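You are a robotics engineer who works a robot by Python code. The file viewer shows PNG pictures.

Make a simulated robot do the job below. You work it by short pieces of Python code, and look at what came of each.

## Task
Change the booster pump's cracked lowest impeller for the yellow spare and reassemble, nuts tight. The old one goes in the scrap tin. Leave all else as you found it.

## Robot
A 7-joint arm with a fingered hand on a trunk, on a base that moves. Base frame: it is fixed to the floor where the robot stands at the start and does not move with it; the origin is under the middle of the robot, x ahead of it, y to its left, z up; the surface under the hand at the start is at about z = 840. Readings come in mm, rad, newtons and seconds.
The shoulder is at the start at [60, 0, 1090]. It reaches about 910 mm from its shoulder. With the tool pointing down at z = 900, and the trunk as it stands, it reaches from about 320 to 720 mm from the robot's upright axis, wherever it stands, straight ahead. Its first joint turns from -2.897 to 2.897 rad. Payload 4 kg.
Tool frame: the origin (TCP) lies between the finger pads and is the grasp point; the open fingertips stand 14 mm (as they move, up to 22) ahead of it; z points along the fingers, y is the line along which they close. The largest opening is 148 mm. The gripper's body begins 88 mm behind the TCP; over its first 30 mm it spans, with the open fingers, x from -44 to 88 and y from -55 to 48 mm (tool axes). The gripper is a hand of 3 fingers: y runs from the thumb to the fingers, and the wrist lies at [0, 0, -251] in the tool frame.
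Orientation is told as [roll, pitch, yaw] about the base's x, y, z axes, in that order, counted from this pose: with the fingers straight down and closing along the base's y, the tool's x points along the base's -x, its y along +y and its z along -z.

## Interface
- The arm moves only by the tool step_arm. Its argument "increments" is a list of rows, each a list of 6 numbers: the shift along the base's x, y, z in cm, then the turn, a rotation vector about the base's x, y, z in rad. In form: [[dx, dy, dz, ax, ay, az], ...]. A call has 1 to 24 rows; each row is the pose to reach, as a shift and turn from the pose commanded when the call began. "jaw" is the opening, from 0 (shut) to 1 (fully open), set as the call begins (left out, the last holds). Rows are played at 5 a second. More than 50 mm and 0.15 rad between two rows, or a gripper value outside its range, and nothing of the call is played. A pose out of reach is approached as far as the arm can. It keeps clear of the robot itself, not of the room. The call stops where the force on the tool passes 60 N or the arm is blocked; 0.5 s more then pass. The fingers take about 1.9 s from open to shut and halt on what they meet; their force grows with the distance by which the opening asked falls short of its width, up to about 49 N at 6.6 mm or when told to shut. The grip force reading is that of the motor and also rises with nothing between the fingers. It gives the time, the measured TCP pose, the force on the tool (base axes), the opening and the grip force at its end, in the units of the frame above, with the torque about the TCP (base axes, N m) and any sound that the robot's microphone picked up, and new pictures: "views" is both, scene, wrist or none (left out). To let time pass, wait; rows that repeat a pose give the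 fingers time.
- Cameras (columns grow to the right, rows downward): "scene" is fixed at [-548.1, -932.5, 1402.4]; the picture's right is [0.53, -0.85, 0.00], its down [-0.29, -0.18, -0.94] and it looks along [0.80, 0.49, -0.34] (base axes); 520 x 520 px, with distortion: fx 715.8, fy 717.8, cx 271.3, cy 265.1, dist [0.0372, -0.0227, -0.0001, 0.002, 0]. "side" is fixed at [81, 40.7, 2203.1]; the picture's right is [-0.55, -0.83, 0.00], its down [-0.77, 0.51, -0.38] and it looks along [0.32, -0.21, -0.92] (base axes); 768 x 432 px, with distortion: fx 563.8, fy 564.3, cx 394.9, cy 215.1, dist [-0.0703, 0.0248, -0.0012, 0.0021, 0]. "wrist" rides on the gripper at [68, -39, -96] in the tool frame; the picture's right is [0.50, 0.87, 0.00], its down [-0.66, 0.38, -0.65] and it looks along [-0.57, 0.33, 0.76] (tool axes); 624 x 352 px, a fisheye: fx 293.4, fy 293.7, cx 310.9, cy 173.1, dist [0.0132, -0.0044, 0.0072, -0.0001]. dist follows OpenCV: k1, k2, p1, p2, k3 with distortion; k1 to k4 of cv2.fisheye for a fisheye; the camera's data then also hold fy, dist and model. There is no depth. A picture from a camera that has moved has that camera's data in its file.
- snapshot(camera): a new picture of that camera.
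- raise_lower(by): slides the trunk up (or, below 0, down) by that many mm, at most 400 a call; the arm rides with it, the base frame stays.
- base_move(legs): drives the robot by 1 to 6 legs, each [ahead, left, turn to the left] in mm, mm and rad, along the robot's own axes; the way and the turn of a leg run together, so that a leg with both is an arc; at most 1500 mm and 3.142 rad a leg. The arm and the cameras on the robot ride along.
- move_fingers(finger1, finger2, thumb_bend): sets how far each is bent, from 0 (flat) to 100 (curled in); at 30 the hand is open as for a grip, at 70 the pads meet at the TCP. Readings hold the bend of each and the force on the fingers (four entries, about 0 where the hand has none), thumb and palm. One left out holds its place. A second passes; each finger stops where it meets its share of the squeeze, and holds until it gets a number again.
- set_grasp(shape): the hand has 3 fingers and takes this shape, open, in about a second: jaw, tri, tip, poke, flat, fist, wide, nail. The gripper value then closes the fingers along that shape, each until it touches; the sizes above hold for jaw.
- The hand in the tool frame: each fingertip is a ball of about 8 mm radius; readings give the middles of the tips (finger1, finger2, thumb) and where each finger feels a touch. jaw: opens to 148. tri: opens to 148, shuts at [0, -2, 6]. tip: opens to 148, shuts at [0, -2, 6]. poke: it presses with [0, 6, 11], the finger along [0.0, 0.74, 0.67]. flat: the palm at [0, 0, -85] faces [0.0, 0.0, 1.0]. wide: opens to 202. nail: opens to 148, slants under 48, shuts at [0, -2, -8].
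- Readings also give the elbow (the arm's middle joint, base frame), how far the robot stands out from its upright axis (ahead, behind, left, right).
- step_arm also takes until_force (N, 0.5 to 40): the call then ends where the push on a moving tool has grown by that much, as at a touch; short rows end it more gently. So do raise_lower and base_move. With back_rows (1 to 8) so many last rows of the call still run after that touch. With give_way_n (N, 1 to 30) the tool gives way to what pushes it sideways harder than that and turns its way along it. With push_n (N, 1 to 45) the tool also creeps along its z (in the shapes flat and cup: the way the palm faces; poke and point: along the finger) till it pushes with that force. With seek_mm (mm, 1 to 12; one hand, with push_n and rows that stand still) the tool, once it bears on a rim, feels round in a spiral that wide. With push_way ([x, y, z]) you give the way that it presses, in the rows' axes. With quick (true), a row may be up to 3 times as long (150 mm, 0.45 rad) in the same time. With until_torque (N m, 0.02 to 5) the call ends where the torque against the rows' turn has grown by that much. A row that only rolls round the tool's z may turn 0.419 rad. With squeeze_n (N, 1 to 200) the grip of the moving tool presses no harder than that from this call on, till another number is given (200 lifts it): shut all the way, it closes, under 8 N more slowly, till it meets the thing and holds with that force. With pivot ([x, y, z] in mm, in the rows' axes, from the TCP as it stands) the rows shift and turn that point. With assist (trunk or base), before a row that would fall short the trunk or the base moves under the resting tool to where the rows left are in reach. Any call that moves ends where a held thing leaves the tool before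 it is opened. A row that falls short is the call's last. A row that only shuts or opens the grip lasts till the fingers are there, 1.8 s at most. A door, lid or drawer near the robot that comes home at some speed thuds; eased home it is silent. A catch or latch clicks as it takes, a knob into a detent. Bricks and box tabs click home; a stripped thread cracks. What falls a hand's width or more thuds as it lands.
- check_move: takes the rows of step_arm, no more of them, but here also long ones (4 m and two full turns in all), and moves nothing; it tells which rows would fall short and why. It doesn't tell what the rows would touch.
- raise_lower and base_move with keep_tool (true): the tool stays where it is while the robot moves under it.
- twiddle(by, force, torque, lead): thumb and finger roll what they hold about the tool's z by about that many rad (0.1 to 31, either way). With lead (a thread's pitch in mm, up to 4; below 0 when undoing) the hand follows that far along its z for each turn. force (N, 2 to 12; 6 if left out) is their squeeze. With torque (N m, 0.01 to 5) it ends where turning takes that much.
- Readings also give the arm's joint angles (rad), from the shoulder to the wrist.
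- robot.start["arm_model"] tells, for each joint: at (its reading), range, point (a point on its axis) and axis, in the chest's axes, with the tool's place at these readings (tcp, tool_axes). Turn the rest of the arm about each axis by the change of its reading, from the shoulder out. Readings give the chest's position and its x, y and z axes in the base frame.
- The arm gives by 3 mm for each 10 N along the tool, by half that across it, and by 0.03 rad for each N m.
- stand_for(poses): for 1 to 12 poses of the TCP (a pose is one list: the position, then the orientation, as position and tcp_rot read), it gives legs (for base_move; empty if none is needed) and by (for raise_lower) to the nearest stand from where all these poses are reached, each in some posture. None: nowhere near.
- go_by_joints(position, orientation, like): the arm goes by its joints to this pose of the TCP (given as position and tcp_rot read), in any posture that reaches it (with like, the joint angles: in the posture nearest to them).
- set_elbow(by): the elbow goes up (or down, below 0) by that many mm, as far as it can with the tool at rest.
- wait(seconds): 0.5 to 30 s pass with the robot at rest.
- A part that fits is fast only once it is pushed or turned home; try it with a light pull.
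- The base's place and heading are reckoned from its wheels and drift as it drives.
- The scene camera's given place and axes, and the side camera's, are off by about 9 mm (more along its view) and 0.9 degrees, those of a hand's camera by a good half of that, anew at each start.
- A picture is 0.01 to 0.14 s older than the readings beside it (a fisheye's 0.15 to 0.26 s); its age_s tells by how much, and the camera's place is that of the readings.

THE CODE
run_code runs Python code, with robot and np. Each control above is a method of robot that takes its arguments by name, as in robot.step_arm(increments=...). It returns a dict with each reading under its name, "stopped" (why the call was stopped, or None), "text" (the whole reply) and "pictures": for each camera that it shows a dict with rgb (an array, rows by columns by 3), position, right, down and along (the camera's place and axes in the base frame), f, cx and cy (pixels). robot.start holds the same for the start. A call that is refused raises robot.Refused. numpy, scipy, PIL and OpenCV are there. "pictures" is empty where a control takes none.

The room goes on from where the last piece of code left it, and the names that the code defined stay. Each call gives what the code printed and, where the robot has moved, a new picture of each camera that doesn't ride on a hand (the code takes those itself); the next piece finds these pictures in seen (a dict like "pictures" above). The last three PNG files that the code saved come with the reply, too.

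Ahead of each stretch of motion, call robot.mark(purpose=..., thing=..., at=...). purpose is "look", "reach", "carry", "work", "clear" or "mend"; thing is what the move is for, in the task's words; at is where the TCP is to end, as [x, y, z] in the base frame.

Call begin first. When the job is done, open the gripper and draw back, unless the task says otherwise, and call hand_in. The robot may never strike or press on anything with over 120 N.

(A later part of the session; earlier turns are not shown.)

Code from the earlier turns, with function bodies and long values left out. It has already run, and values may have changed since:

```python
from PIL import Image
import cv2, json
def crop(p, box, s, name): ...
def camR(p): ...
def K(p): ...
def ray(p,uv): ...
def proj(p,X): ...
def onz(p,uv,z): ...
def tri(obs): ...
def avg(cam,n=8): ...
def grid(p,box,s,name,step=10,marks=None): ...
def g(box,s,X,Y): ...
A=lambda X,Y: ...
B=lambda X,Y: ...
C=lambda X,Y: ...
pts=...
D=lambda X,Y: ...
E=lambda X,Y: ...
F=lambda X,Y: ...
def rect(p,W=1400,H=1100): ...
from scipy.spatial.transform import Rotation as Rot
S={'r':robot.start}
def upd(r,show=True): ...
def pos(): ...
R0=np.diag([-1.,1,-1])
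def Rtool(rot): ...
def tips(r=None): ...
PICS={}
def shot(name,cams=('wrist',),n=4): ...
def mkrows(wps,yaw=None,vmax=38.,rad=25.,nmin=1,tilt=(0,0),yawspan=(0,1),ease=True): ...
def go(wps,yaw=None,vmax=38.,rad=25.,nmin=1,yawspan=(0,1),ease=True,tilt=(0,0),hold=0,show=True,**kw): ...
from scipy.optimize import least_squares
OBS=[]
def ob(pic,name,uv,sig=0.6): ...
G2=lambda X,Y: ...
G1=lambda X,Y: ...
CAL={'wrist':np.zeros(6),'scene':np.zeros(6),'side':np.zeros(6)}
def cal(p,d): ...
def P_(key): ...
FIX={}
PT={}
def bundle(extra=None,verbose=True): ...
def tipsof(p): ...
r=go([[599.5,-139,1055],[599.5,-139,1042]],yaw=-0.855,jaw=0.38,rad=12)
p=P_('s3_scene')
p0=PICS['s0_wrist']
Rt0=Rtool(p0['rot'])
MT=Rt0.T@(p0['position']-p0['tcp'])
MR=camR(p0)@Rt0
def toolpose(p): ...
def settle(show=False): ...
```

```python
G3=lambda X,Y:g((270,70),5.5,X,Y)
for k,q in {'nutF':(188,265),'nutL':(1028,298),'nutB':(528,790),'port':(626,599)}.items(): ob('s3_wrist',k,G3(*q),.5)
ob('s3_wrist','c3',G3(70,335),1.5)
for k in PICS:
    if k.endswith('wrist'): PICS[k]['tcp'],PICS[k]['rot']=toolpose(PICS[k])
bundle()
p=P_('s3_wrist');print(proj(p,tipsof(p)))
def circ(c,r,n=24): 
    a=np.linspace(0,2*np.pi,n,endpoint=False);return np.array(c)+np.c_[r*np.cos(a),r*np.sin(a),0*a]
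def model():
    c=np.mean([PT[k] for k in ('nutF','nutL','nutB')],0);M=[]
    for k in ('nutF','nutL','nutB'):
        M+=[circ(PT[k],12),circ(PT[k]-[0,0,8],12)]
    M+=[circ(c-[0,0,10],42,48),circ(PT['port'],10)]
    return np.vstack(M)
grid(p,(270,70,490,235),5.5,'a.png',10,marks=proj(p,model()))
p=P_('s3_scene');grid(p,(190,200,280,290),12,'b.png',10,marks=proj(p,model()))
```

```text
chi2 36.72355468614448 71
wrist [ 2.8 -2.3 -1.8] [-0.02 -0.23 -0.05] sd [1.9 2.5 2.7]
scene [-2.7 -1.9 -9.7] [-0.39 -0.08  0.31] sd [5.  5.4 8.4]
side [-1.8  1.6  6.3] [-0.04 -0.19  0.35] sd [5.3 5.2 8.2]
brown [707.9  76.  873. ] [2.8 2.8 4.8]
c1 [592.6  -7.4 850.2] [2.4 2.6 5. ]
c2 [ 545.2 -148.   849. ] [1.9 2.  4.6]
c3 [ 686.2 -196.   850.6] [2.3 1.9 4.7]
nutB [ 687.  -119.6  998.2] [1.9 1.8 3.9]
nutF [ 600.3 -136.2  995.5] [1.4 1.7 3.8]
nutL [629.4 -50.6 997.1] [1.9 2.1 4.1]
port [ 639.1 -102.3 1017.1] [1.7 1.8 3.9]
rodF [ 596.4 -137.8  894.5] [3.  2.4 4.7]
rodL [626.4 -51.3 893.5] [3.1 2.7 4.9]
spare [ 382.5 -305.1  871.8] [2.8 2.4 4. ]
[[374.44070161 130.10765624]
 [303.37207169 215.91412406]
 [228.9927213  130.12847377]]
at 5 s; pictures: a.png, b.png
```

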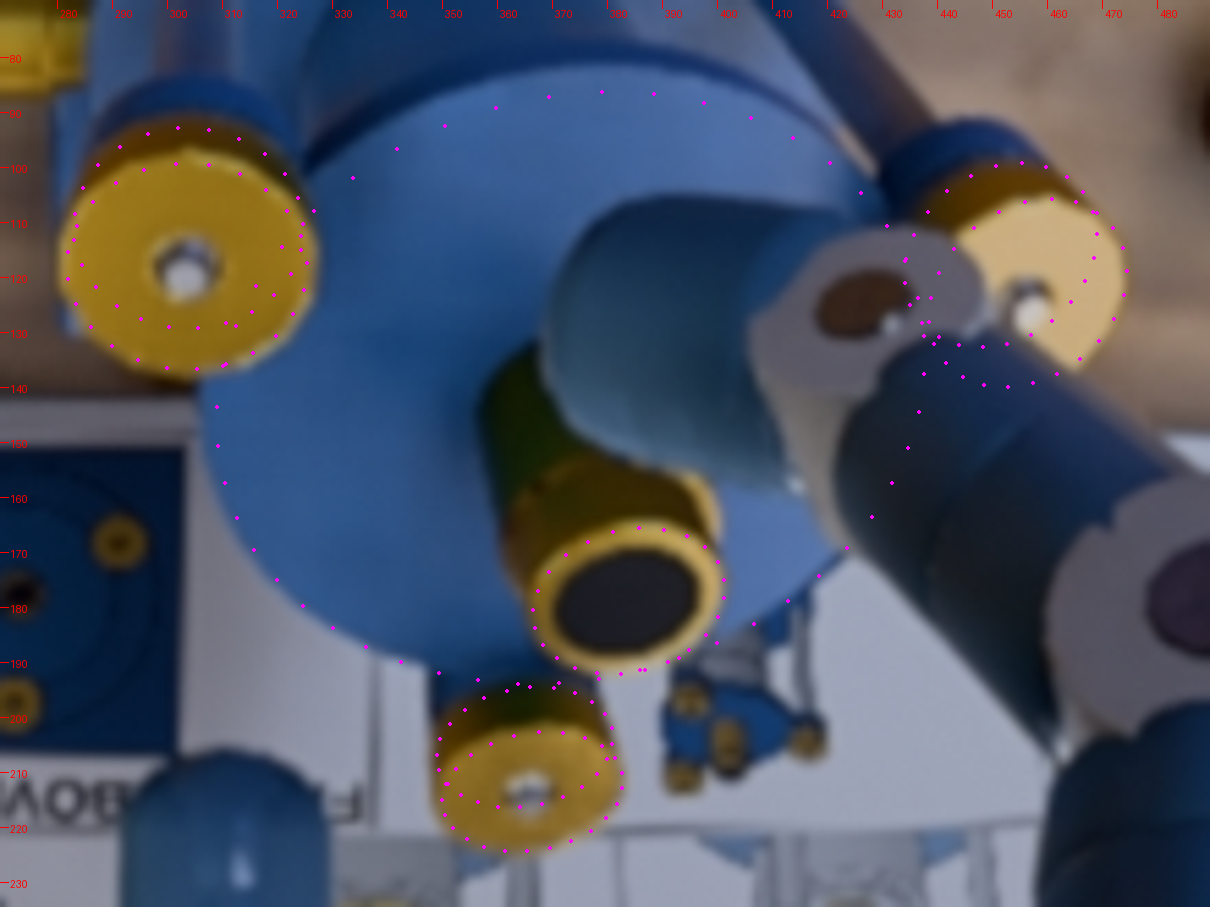

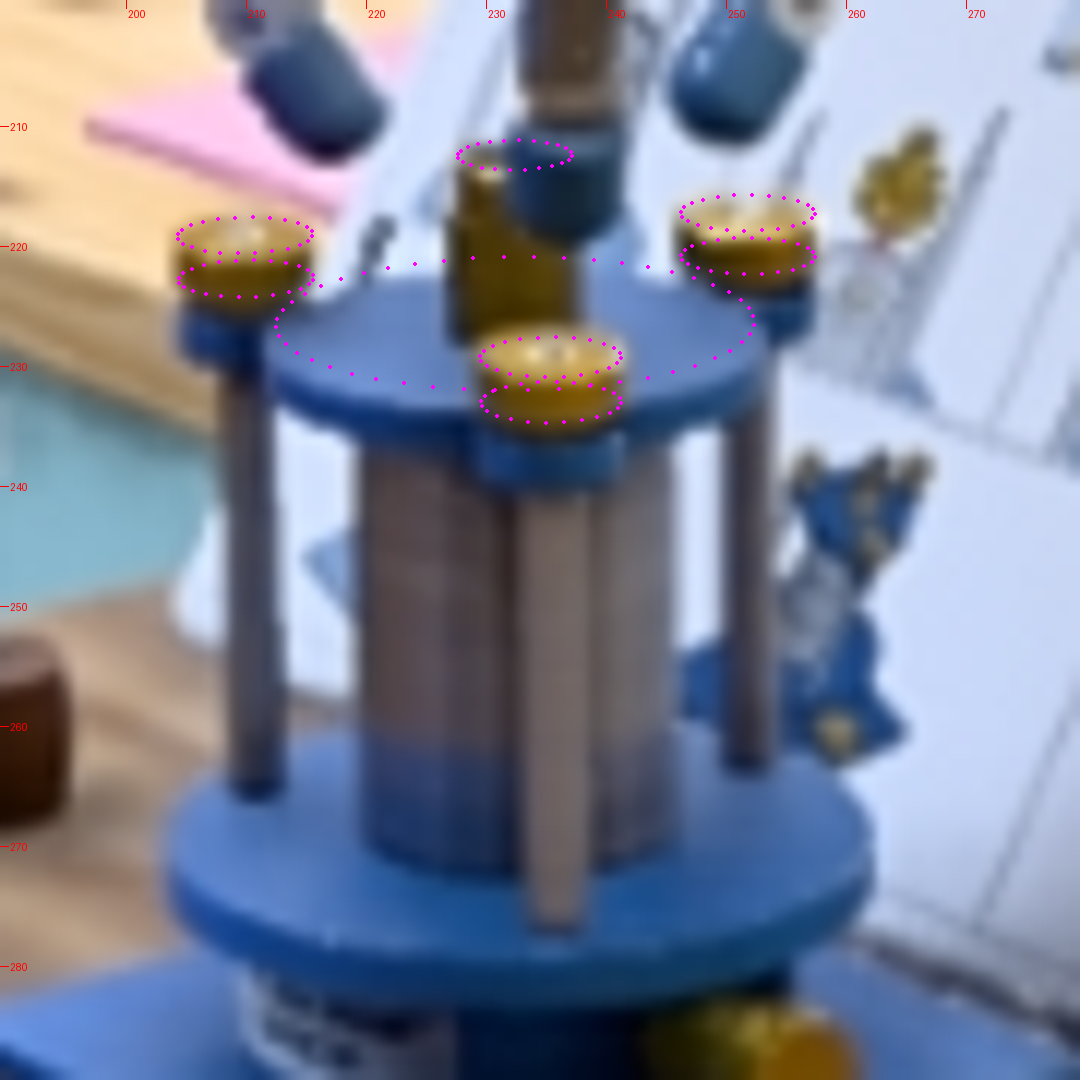

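```python
grid(PICS['s1_wrist'],(80,55,170,145),6,'t1.png',10);grid(PICS['s1_wrist'],(455,55,545,145),6,'t2.png',10);grid(PICS['s1_wrist'],(265,240,355,330),6,'t3.png',10)
grid(PICS['s3_wrist'],(175,90,265,180),6,'t4.png',10);grid(PICS['s3_wrist'],(355,90,445,180),6,'t5.png',10);grid(PICS['s3_wrist'],(265,190,355,280),6,'t6.png',10)
def montage(files,cols,name):
    ims=[Image.open(f) for f in files];w=max(i.width for i in ims);h=max(i.height for i in ims)
    M=Image.new('RGB',(w*cols,h*((len(ims)+cols-1)//cols)))
    for k,i in enumerate(ims):M.paste(i,(w*(k%cols),h*(k//cols)))
    M.save(name)
    import os
    for f in files: os.remove(f)
montage([f't{i}.png' for i in range(1,7)],3,'a.png')
```

```text
at 5 s; pictures: a.png
```

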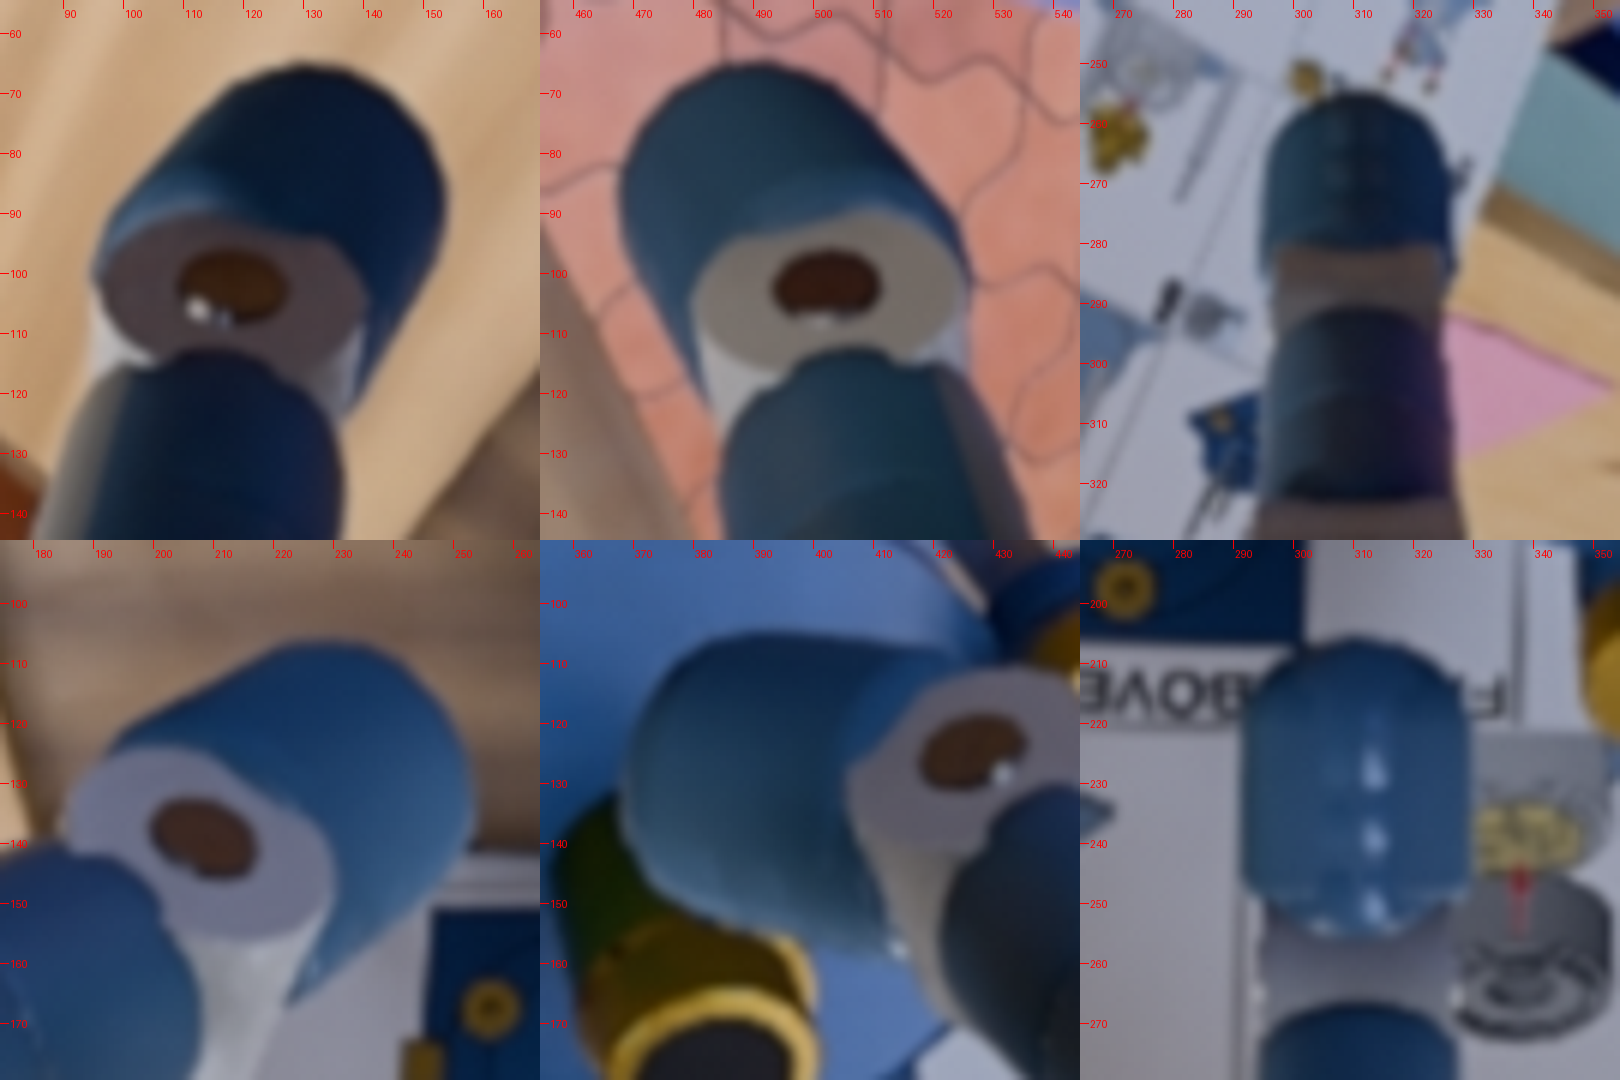

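```python
def mpt(box,off,L): return np.array([g(box,6,x-off[0],y-off[1]) for x,y in L])
SIL={'s1_wrist':{2:mpt((80,55),(0,0),[(240,80),(305,62),(370,75),(420,120),(445,200)]),
 0:mpt((455,55),(540,0),[(618,195),(635,120),(690,73),(750,62),(820,82)]),
 1:mpt((265,240),(1080,0),[(1268,165),(1290,118),(1355,92),(1420,115),(1446,165)])},
 's3_wrist':{2:mpt((175,90),(0,540),[(285,648),(340,638),(405,660),(455,720),(474,790)]),
 0:mpt((355,90),(540,540),[(760,630),(695,645),(645,695),(620,770),(640,860)]),
 1:mpt((265,190),(1080,540),[(1243,740),(1275,678),(1355,636),(1440,680),(1470,740)])}}
def silres(cw,key,par):
    p=cal(PICS[key],cw);res=[]
    for i,uv in SIL[key].items():
        t=PICS[key]['tips'][i].copy();u=t[:2]/np.linalg.norm(t[:2]);t[:2]+=u*par[0];t[2]+=par[1]
        X=p['tcp']+Rtool(p['rot'])@t;d=ray(p,uv)
        res+=list(np.linalg.norm(np.cross(d,X-p['position']),axis=1)-par[2])
    return res
r_=least_squares(lambda x:np.r_[np.array(silres(x[:6],'s1_wrist',x[6:9])+silres(x[:6],'s3_wrist',x[9:12]))/.4,x[:6]/np.r_[[3.5]*3,[.006]*3],x[[6,7,9,10]]/4,(x[[8,11]]-9)/1.],np.r_[np.zeros(6),0,0,9,0,0,9])
print(np.round(r_.x,3),np.round(r_.fun[:30]*.4,1))
def extra(c,P):
    N=np.array([P[k] for k in ('nutF','nutL','nutB')]);m=N.mean(0)
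    res=list((N[:,2]-m[2])/.3)+list((P['port'][:2]-m[:2])/.3)
    rr=np.linalg.norm(N[:,:2]-m[:2],axis=1);res+=list((rr-rr.mean())/.2)
    res+=list((P['rodF'][:2]-P['nutF'][:2])/1.)+list((P['rodL'][:2]-P['nutL'][:2])/1.)
    Cc=np.array([P[k] for k in ('c1','c2','c3')]);res+=list((Cc[:,2]-Cc[:,2].mean())/.3)
    res+=list(((P['c1']+P['c3'])/2-m)[:2]/1.)
    for key,x0 in (('s1_wrist',r_.x[6:9]),('s3_wrist',r_.x[9:12])):
        J=np.array([np.array(silres(c['wrist'],key,x0+e*.1))-np.array(silres(c['wrist'],key,x0)) for e in np.eye(3)]).T/.1
        f0=np.array(silres(c['wrist'],key,x0))
        Aa=np.r_[J/.6,np.diag([1/3,1/3,1.])];b=np.r_[f0/.6,x0[0]/3,x0[1]/3,x0[2]-9]
        dx=np.linalg.lstsq(Aa,-b,rcond=None)[0];res+=list(b+Aa@dx)
    return res
bundle(extra)
p=P_('s3_wrist');grid(p,(270,70,490,235),5.5,'a.png',10,marks=proj(p,model()))
```

```text
[-1.049e+00 -1.810e+00  2.674e+00 -1.100e-02 -6.000e-03 -3.000e-03
  5.900e-02 -2.781e+00  9.490e+00  2.347e+00 -1.408e+00  9.696e+00] [ 0.1 -0.  -0.  -0.   0.1  0.   0.3  0.1 -0.   0.   0.3  0.3 -0.3 -0.3
 -0.4 -0.4 -0.1  0.  -0.   0.4  0.4  0.4 -0.  -0.2 -0.1 -0.2 -0.5  0.1
 -0.2  0.3]
chi2 60.74445422825027 124
wrist [-0.8 -2.9  1.9] [-0.4  -0.26 -0.1 ] sd [0.5 1.2 1.9]
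scene [ -2.7  -4.1 -10.5] [-0.14 -0.21  0.29] sd [4.8 5.2 8.1]
side [-0.9  1.4  9.5] [-0.05 -0.27  0.34] sd [5.2 5.1 7.8]
brown [708.5  72.3 867.9] [2.3 1.7 3.3]
c1 [592.6 -11.2 846.3] [1.5 1.4 2.8]
c2 [ 544.9 -151.5  846.3] [1.4 1.1 2.8]
c3 [ 686.  -199.5  846.3] [1.6 1.1 2.8]
nutB [ 688.4 -123.1  993.2] [1.4 0.6 2.2]
nutF [ 599.7 -139.8  993.1] [1.1 0.5 2.2]
nutL [629.6 -54.3 993.3] [1.2 0.8 2.2]
port [ 639.3 -105.9 1013.4] [1.2 0.6 2.2]
rodF [ 599.3 -140.   888.8] [1.4 1.  3.1]
rodL [629.2 -54.2 887.8] [1.6 1.2 3.2]
spare [ 382.2 -308.4  869.2] [2.4 1.8 3. ]
at 5 s; pictures: a.png
```

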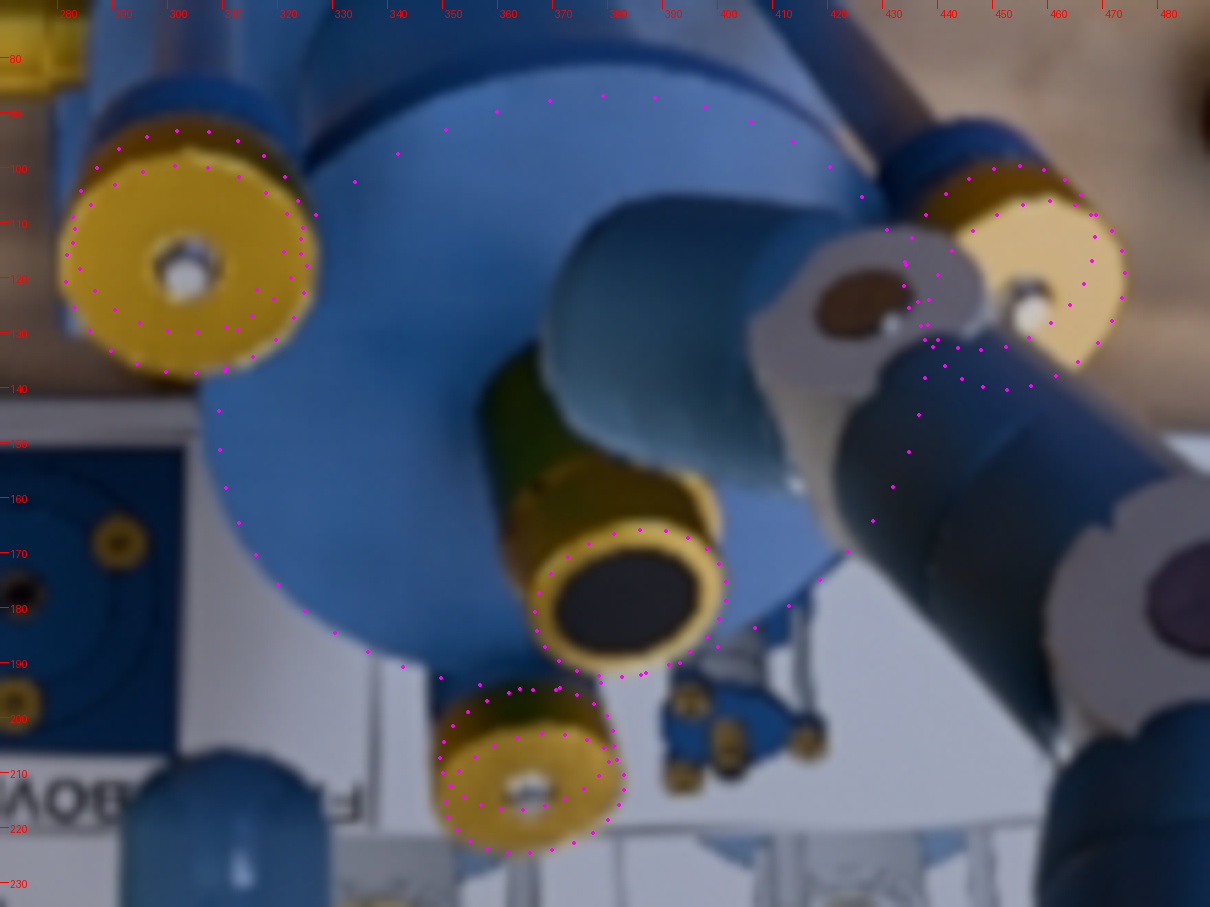

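```python
def show(r):
    print({k:r.get(k) for k in ('fingertips','bend','finger forces')})
    ex=[l for l in r['text'].split('\n') if l.split(':')[0] not in ('t','position','tcp_rot','force','moment','grip_width','grasp_force','shape','bend','finger forces','fingertips','joint angles','elbow','trunk travel left (down, up)','robot x, y, heading','stands out','chest position','chest axes')]
    if ex: print(ex)
r=go([[599.7,-139.8,996.5]],yaw=-0.855,jaw=0.26,vmax=8,until_force=3);show(r)
settle(True)
w,a=shot('s4',('wrist','scene'))
p=P_('s4_wrist');grid(p,(200,60,440,260),4.5,'a.png',10,marks=proj(p,model()))
p=P_('s4_scene');grid(p,(200,200,270,260),15,'b.png',10)
```

```text
t 7.7 pos [599.7, -141.1, 999.4] rot [0.001, -0.006, -0.851] F [0.0, -0.6, -0.1] M [-0.03, 0.0, 0.0] w 39.1 gf 0.1 stop None
{'fingertips': [[23.8, 13.3, 4.8], [-24.5, 13.5, 5.9], [-0.2, -26.9, 6.0]], 'bend': [60.0, 60.0, 60.0], 'finger forces': [0.0, 0.0, 0.0, 0.0, 0.0, 0.0]}
["joints allow a turn about the tool's z of: [4.712, -2.094]"]
settled [ 600.1 -141.6  999.6] [ 7.000e-04 -7.500e-03 -8.503e-01]
at 8 s; pictures: scene, side, a.png, b.png
```

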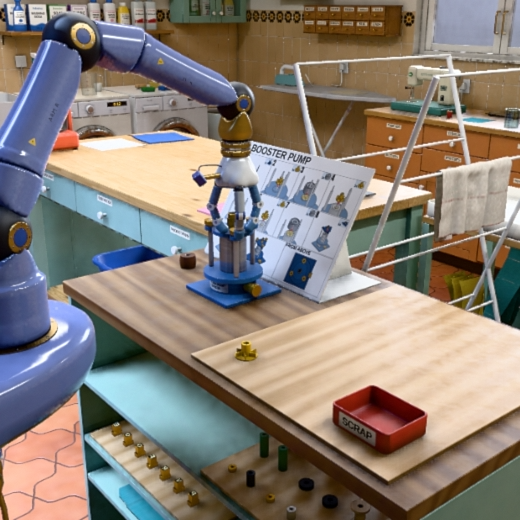

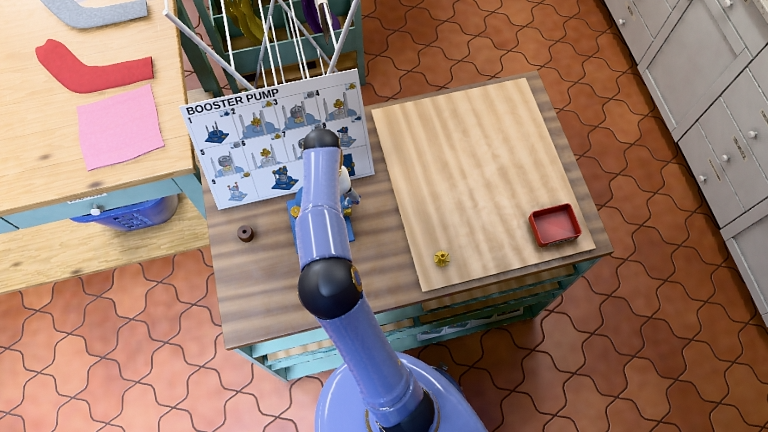

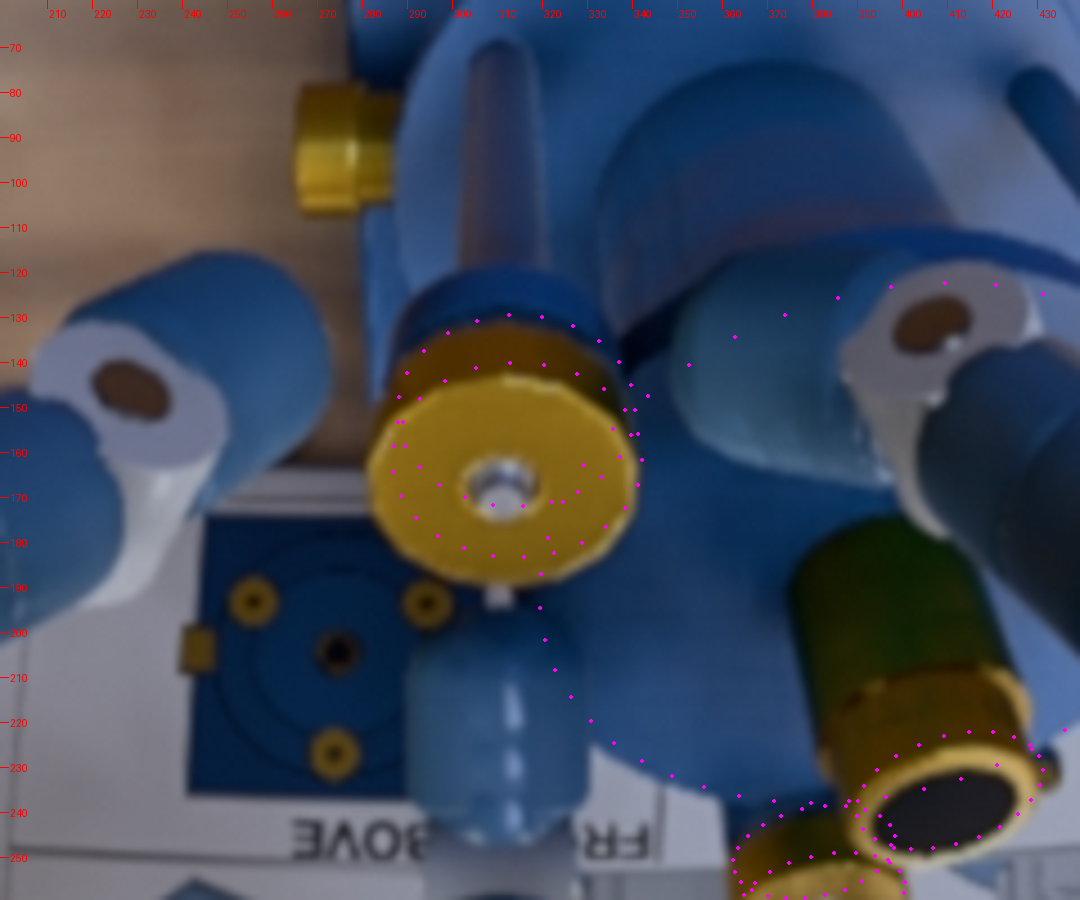

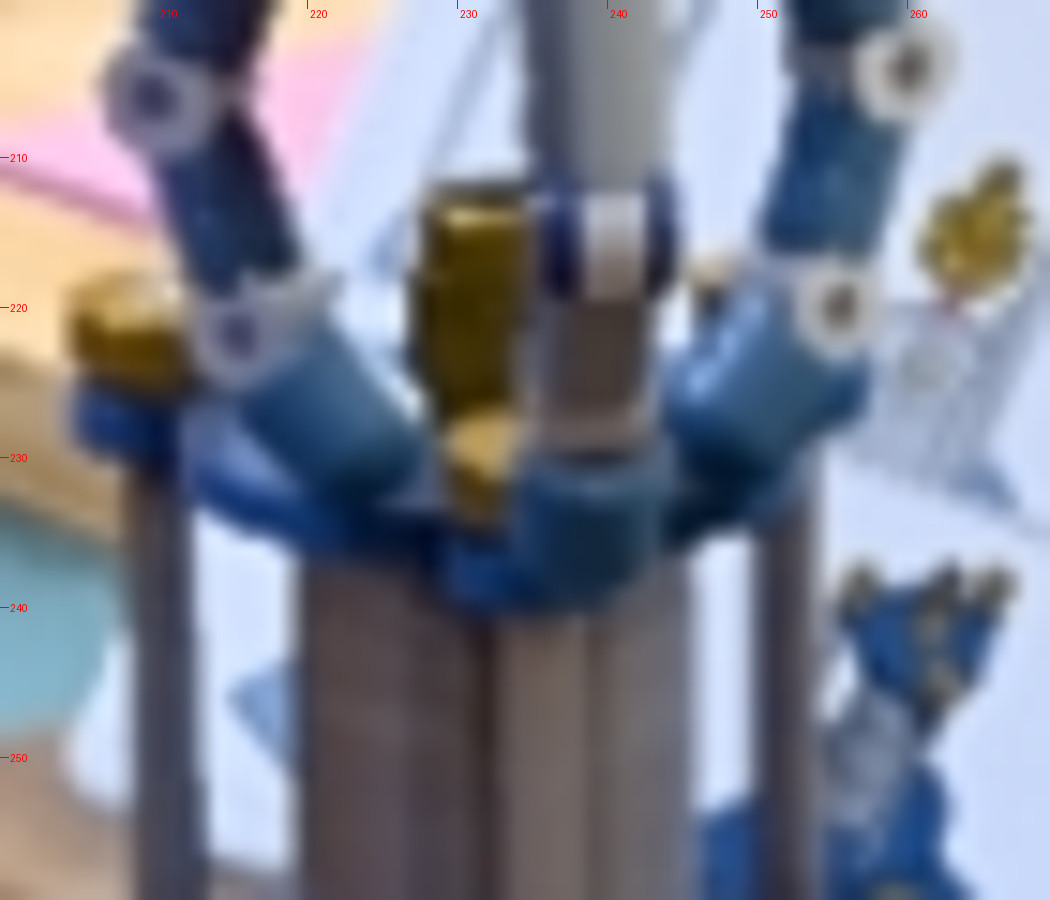

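```python
def intool(p,X): 
    t,ro=toolpose(p); return (np.array(X)-t)@Rtool(ro)
def toolcam():
    p=dict(PICS['s0_wrist']);p['position']=MT;p['right'],p['down'],p['along']=MR;return cal(p,CAL['wrist'])
def edgefit(p,c0,r0,angs=None,span=2.0,fixz=None,fixr=None,sign=None,it=3,chan=None,show=None):
    """fit a level circle (in p's frame) to the edges in the picture"""
    img=p['rgb'].astype(np.float32); img=cv2.GaussianBlur(img,(0,0),.6)
    if chan is not None: img=(img@np.array(chan,np.float32))[...,None]
    from scipy.ndimage import map_coordinates
    a=np.radians(np.arange(0,360,6) if angs is None else angs);c=np.array(c0,float);r=r0
    for k in range(it):
        s=np.linspace(-span,span,41)/(1 if k==0 else 1.7);U=[]
        for t in a:
            X=c+np.outer(r+s,[np.cos(t),np.sin(t),0]);uv=proj(p,X)
            if uv.min()<1 or uv[:,0].max()>img.shape[1]-2 or uv[:,1].max()>img.shape[0]-2: continue
            v=np.array([map_coordinates(img[...,j],[uv[:,1],uv[:,0]],order=1) for j in range(img.shape[2])]).T
            gr=np.gradient(v,axis=0);m=np.linalg.norm(gr,axis=1) if sign is None else np.maximum(0,sign*gr[:,0])
            j=m.argmax()
            if 1<j<39:
                w=np.maximum(0,m-.6*m[j])*(abs(np.arange(41)-j)<8);U.append((uv*w[:,None]).sum(0)/w.sum())
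        U=np.array(U);d=ray(p,U);o=np.array(p['position'])
        def f(x):
            z=x[2] if fixz is None else fixz;rr=x[2] if fixz is not None and fixr is None else fixr
            X=o+d*((z-o[2])/d[:,2])[:,None];return np.linalg.norm(X[:,:2]-x[:2],axis=1)-rr
        x=least_squares(f,[c[0],c[1],c[2] if fixz is None else r],loss='cauchy',f_scale=.2).x
        c=np.array([x[0],x[1],x[2] if fixz is None else fixz]);r=fixr if fixr is not None else x[2]
    return c,r,float(np.median(abs(f(x)))),U
YEL=[1,1,-1.6]
for key,z in (('s2_wrist',994.5),('s3_wrist',994.5),('s4_wrist',996)):
    p=P_(key)
    c0=onz(p,{'s2_wrist':G2(324,603),'s3_wrist':G3(188,265),'s4_wrist':(311.1,166.7)}[key],z)
    for fr in (12,12.5,13):
        c,r,e,U=edgefit(p,c0,12.5,fixr=fr,chan=YEL,sign=-1,span=1.5);print(key,fr,np.round(c,1),round(e,2),np.round(intool(PICS[key],c),1))
grid(p,(270,120,350,200),10,'a.png',10,marks=U)
```

```text
s2_wrist 12 [ 590.4 -142.4 1009.4] 0.17 [-24.6  30.4  85.6]
s2_wrist 12.5 [ 595.1 -141.5 1002. ] 0.19 [-28.5  33.3  93. ]
s2_wrist 13 [ 599.9 -140.5  994.5] 0.21 [-32.4  36.3 100.4]
s3_wrist 12 [ 594.5 -137.5 1001.7] 0.11 [ 2.7 -5.4 38.2]
s3_wrist 12.5 [ 597.4 -138.7  996.3] 0.12 [-0.1 -4.  43.6]
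s3_wrist 13 [ 600.4 -139.8  990.9] 0.13 [-2.8 -2.5 49.1]
s4_wrist 12 [ 594.3 -139.4 1002.7] 0.11 [ 5.5 -2.9 -3.1]
s4_wrist 12.5 [ 597.2 -140.4  999. ] 0.11 [ 2.8 -1.4  0.6]
s4_wrist 13 [ 600.2 -141.4  995.3] 0.11 [0.2 0.2 4.3]
at 8 s; pictures: a.png
```

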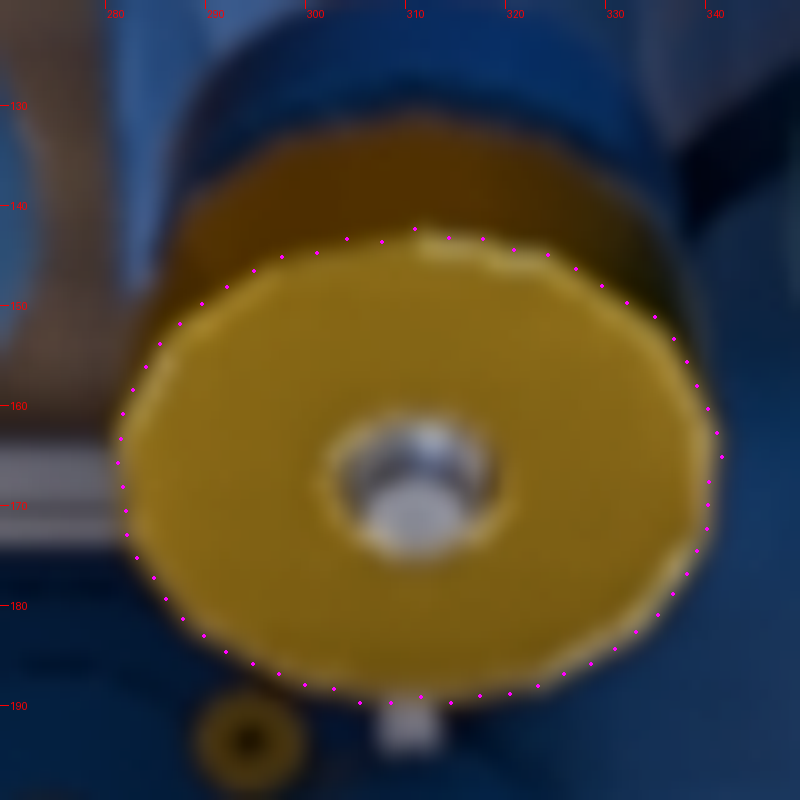

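```python
robot.mark(purpose='work',thing='near nut: unscrew',at=[600,-141,1005])
r=upd(robot.step_arm(increments=[[-0.03,0.03,-0.12,0,0,0]],jaw=0,squeeze_n=10));show(r)
print(np.round(tips(r),1))
settle(True)
w,a=shot('s5',('wrist','scene'))
p=P_('s5_wrist');grid(p,(230,90,400,260),5.5,'a.png',10)
c,rr,e,U=edgefit(p,onz(p,(311,168),995),13,fixr=13,chan=YEL,sign=-1,span=1.5);print(np.round(c,1),np.round(intool(PICS['s5_wrist'],c),1))
```

```text
t 8.4 pos [599.4, -141.6, 997.3] rot [0.001, -0.006, -0.851] F [-0.8, 0.2, 1.0] M [-0.01, -0.02, 0.01] w 26.0 gf 0.2 stop None
{'fingertips': [[18.9, 10.1, 5.3], [-19.3, 10.4, 6.2], [-0.2, -19.8, 6.6]], 'bend': [63.0, 63.0, 64.0], 'finger forces': [0.6, 0.1, 0.0, 0.1, 1.0, 0.1]}
['touch: [[15.4, 12.3, 15.1], -, [1.1, -13.5, 6.0]]', "joints allow a turn about the tool's z of: [4.712, -2.094]"]
[[ 594.6 -120.8  991.9]
 [ 620.  -149.3  991.2]
 [ 584.7 -154.8  990.7]]
settled [ 598.4 -143.1  998.4] [-6.000e-04 -7.000e-03 -8.492e-01]
[ 598.4 -142.8  995.1] [0.3 0.1 3.3]
at 8 s; pictures: scene, side, a.png
```

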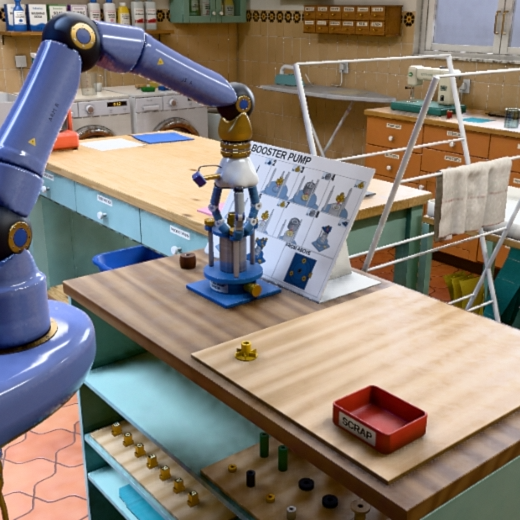

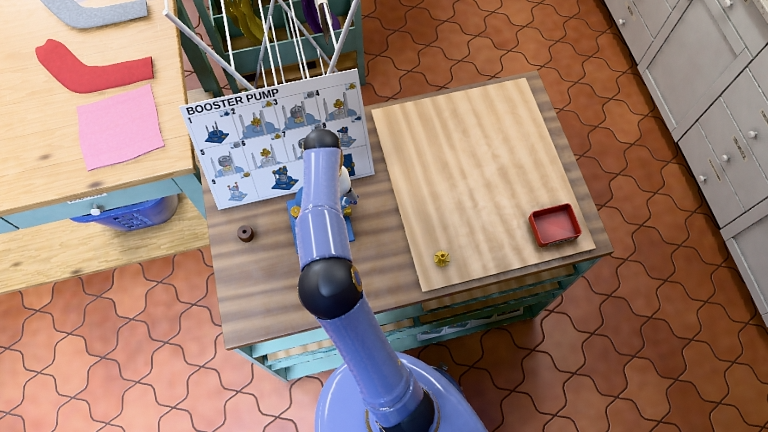

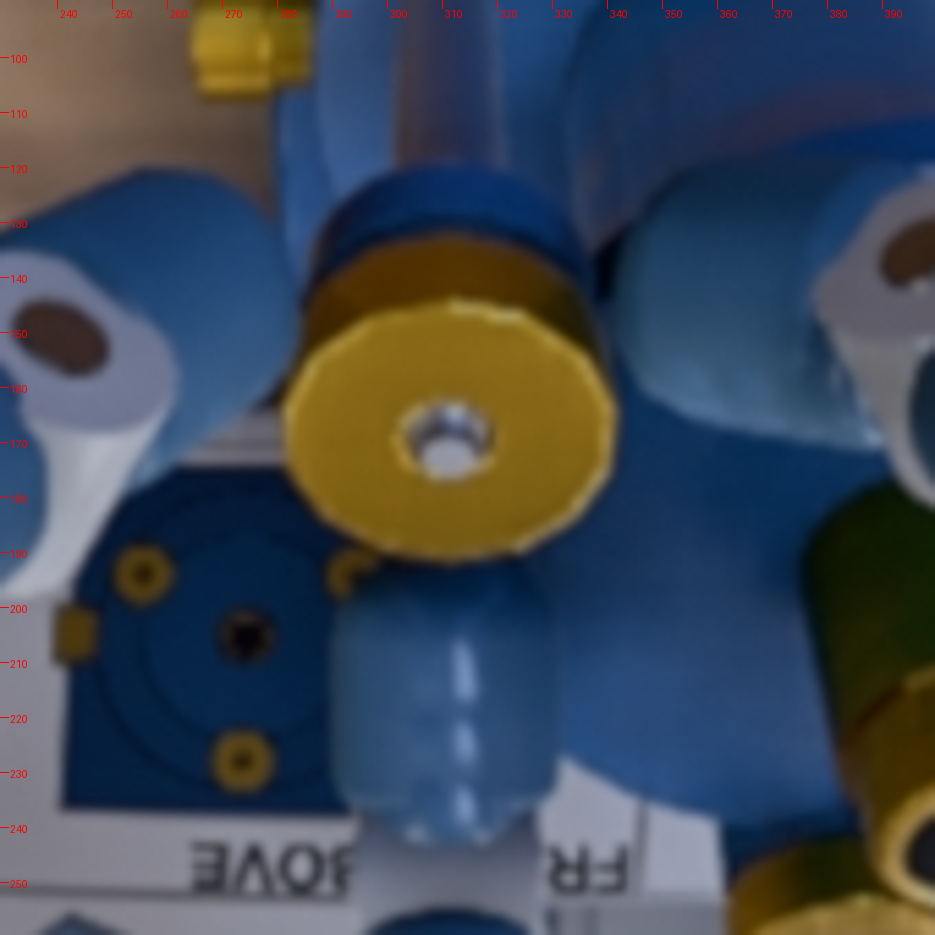

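```python
Rc=Rot.identity()
for a_,b_ in (((-0.001,0,-0.001),-0.45),((-0.001,0.007,-0.449),-0.855),((-0.0007,-0.005,-0.8606),-0.855)):
    Rc=Rot.from_euler('xyz',[0,0,b_])*Rot.from_euler('xyz',a_).inv()*Rc
S['c']=np.array([599.3,-141.5,997.2]);S['crot']=Rc.as_euler('xyz');print(S['crot'])
r=upd(robot.twiddle(by=-6.3,force=12,lead=-1.0));show(r)
settle(True)
w,a=shot('s6',('wrist','scene'))
p=P_('s6_wrist');grid(p,(230,90,400,260),5.5,'a.png',10)
c,rr,e,U=edgefit(p,onz(p,(311,168),995),13,fixr=13,chan=YEL,sign=-1,span=1.5);print(np.round(c,1),np.round(intool(PICS['s6_wrist'],c),1))
```

```text
[ 0.00272798 -0.00200499 -0.84940853]
t 116.0 pos [597.8, -145.6, 1012.4] rot [0.032, -0.016, -1.595] F [-0.7, 0.3, 0.3] M [-0.03, -0.04, 0.01] w 0.1 gf 49.4 stop the grip shut on nothing
{'fingertips': [[5.7, 4.1, 5.3], [-2.8, 5.7, 3.7], [-0.5, -2.8, 3.7]], 'bend': [70.0, 71.0, 70.0], 'finger forces': [0.0, 0.0, 0.0, 0.0, 0.0, 0.0]}
['mean force: [0.23, -0.98, 1.37]', 'fingers rolled: -1.833', 'strokes: 6', 'stopped: the grip shut on nothing']
settled [ 596.7 -145.2 1012.7] [ 0.03   -0.0149 -1.5974]
[ 603.1 -156.2  994. ] [-10.5   6.2  19. ]
at 116 s; pictures: scene, side, a.png
```

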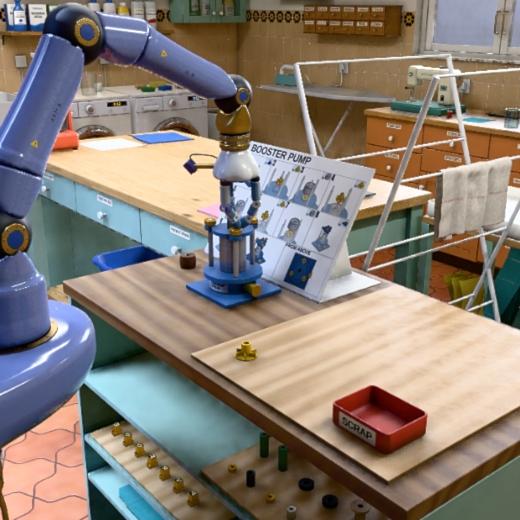

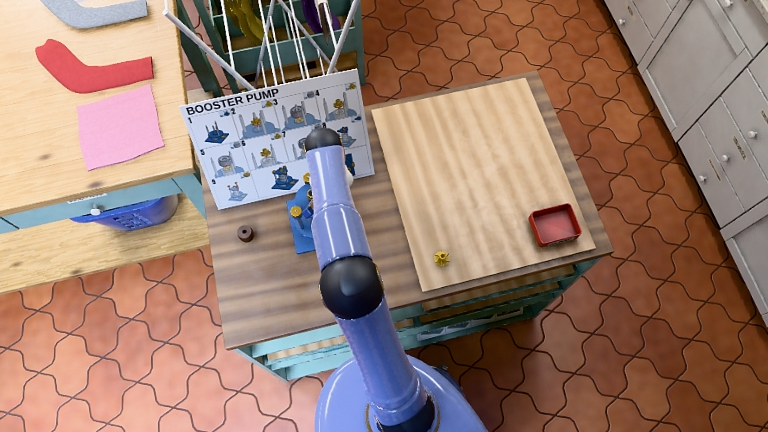

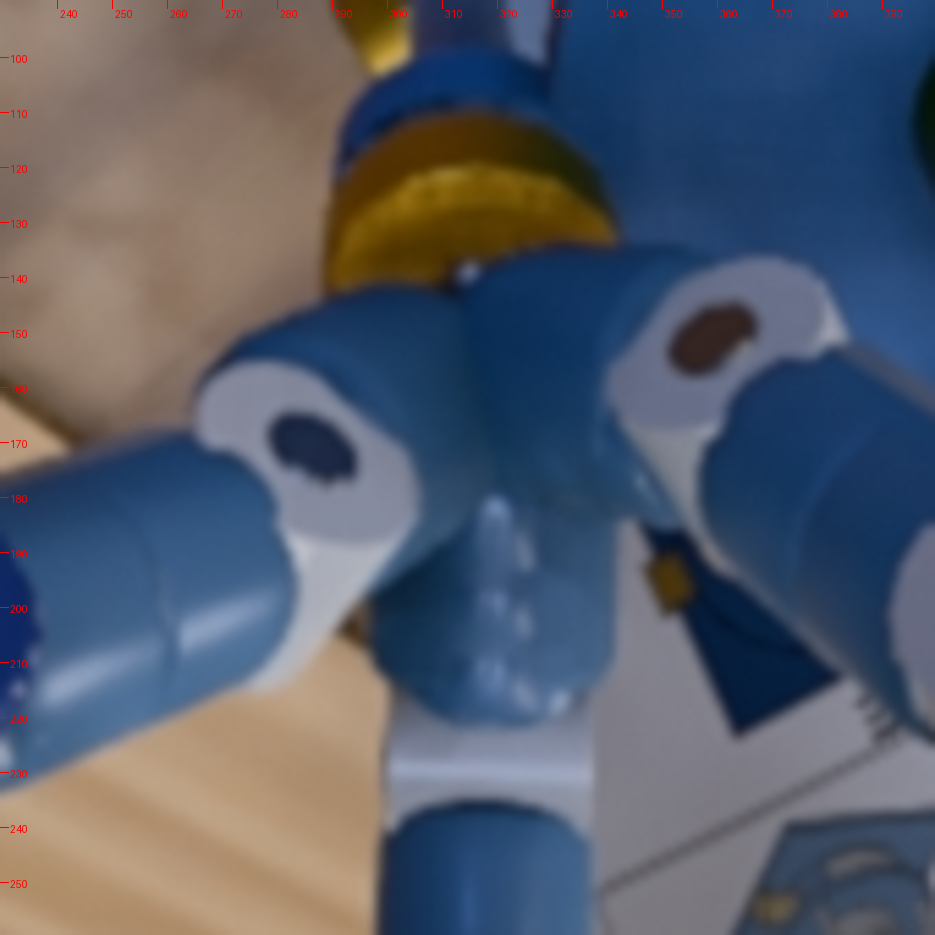

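```python
print(r['text'])
grid(PICS['s6_scene'],(180,190,290,315),7,'t1.png',10);grid(PICS['s0_scene'],(180,190,290,315),7,'t2.png',10);montage(['t1.png','t2.png'],2,'a.png')
p=P_('s6_wrist');grid(p,(150,0,520,300),3.2,'b.png',20,marks=np.r_[proj(p,model()),proj(p,[PT[k] for k in PT])])
```

```text
t: 116.0
position: [597.8, -145.6, 1012.4]
tcp_rot: [0.032, -0.016, -1.595]
force: [-0.7, 0.3, 0.3]
mean force: [0.23, -0.98, 1.37]
moment: [-0.03, -0.04, 0.01]
grip_width: 0.1
grasp_force: 49.4
shape: tip
bend: [70.0, 71.0, 70.0]
finger forces: [0.0, 0.0, 0.0, 0.0, 0.0, 0.0]
fingertips: [[5.7, 4.1, 5.3], [-2.8, 5.7, 3.7], [-0.5, -2.8, 3.7]]
joint angles: [0.042, 0.466, -0.298, 1.585, 0.143, 1.079, -0.351]
elbow: [303.0, -34.1, 1373.7]
trunk travel left (down, up): [-524.0, 66.0]
robot x, y, heading: [66.2, -14.7, 0.003]
stands out: [582.0, 326.0, 322.0, 276.0]
chest position: [60.0, -15.5, 1089.4]
chest axes: [[1.0, -0.0002, 0.0], [0.0002, 1.0, 0.0], [0.0, 0.0, 1.0]]
fingers rolled: -1.833
strokes: 6
stopped: the grip shut on nothing
at 116 s; pictures: a.png, b.png
```

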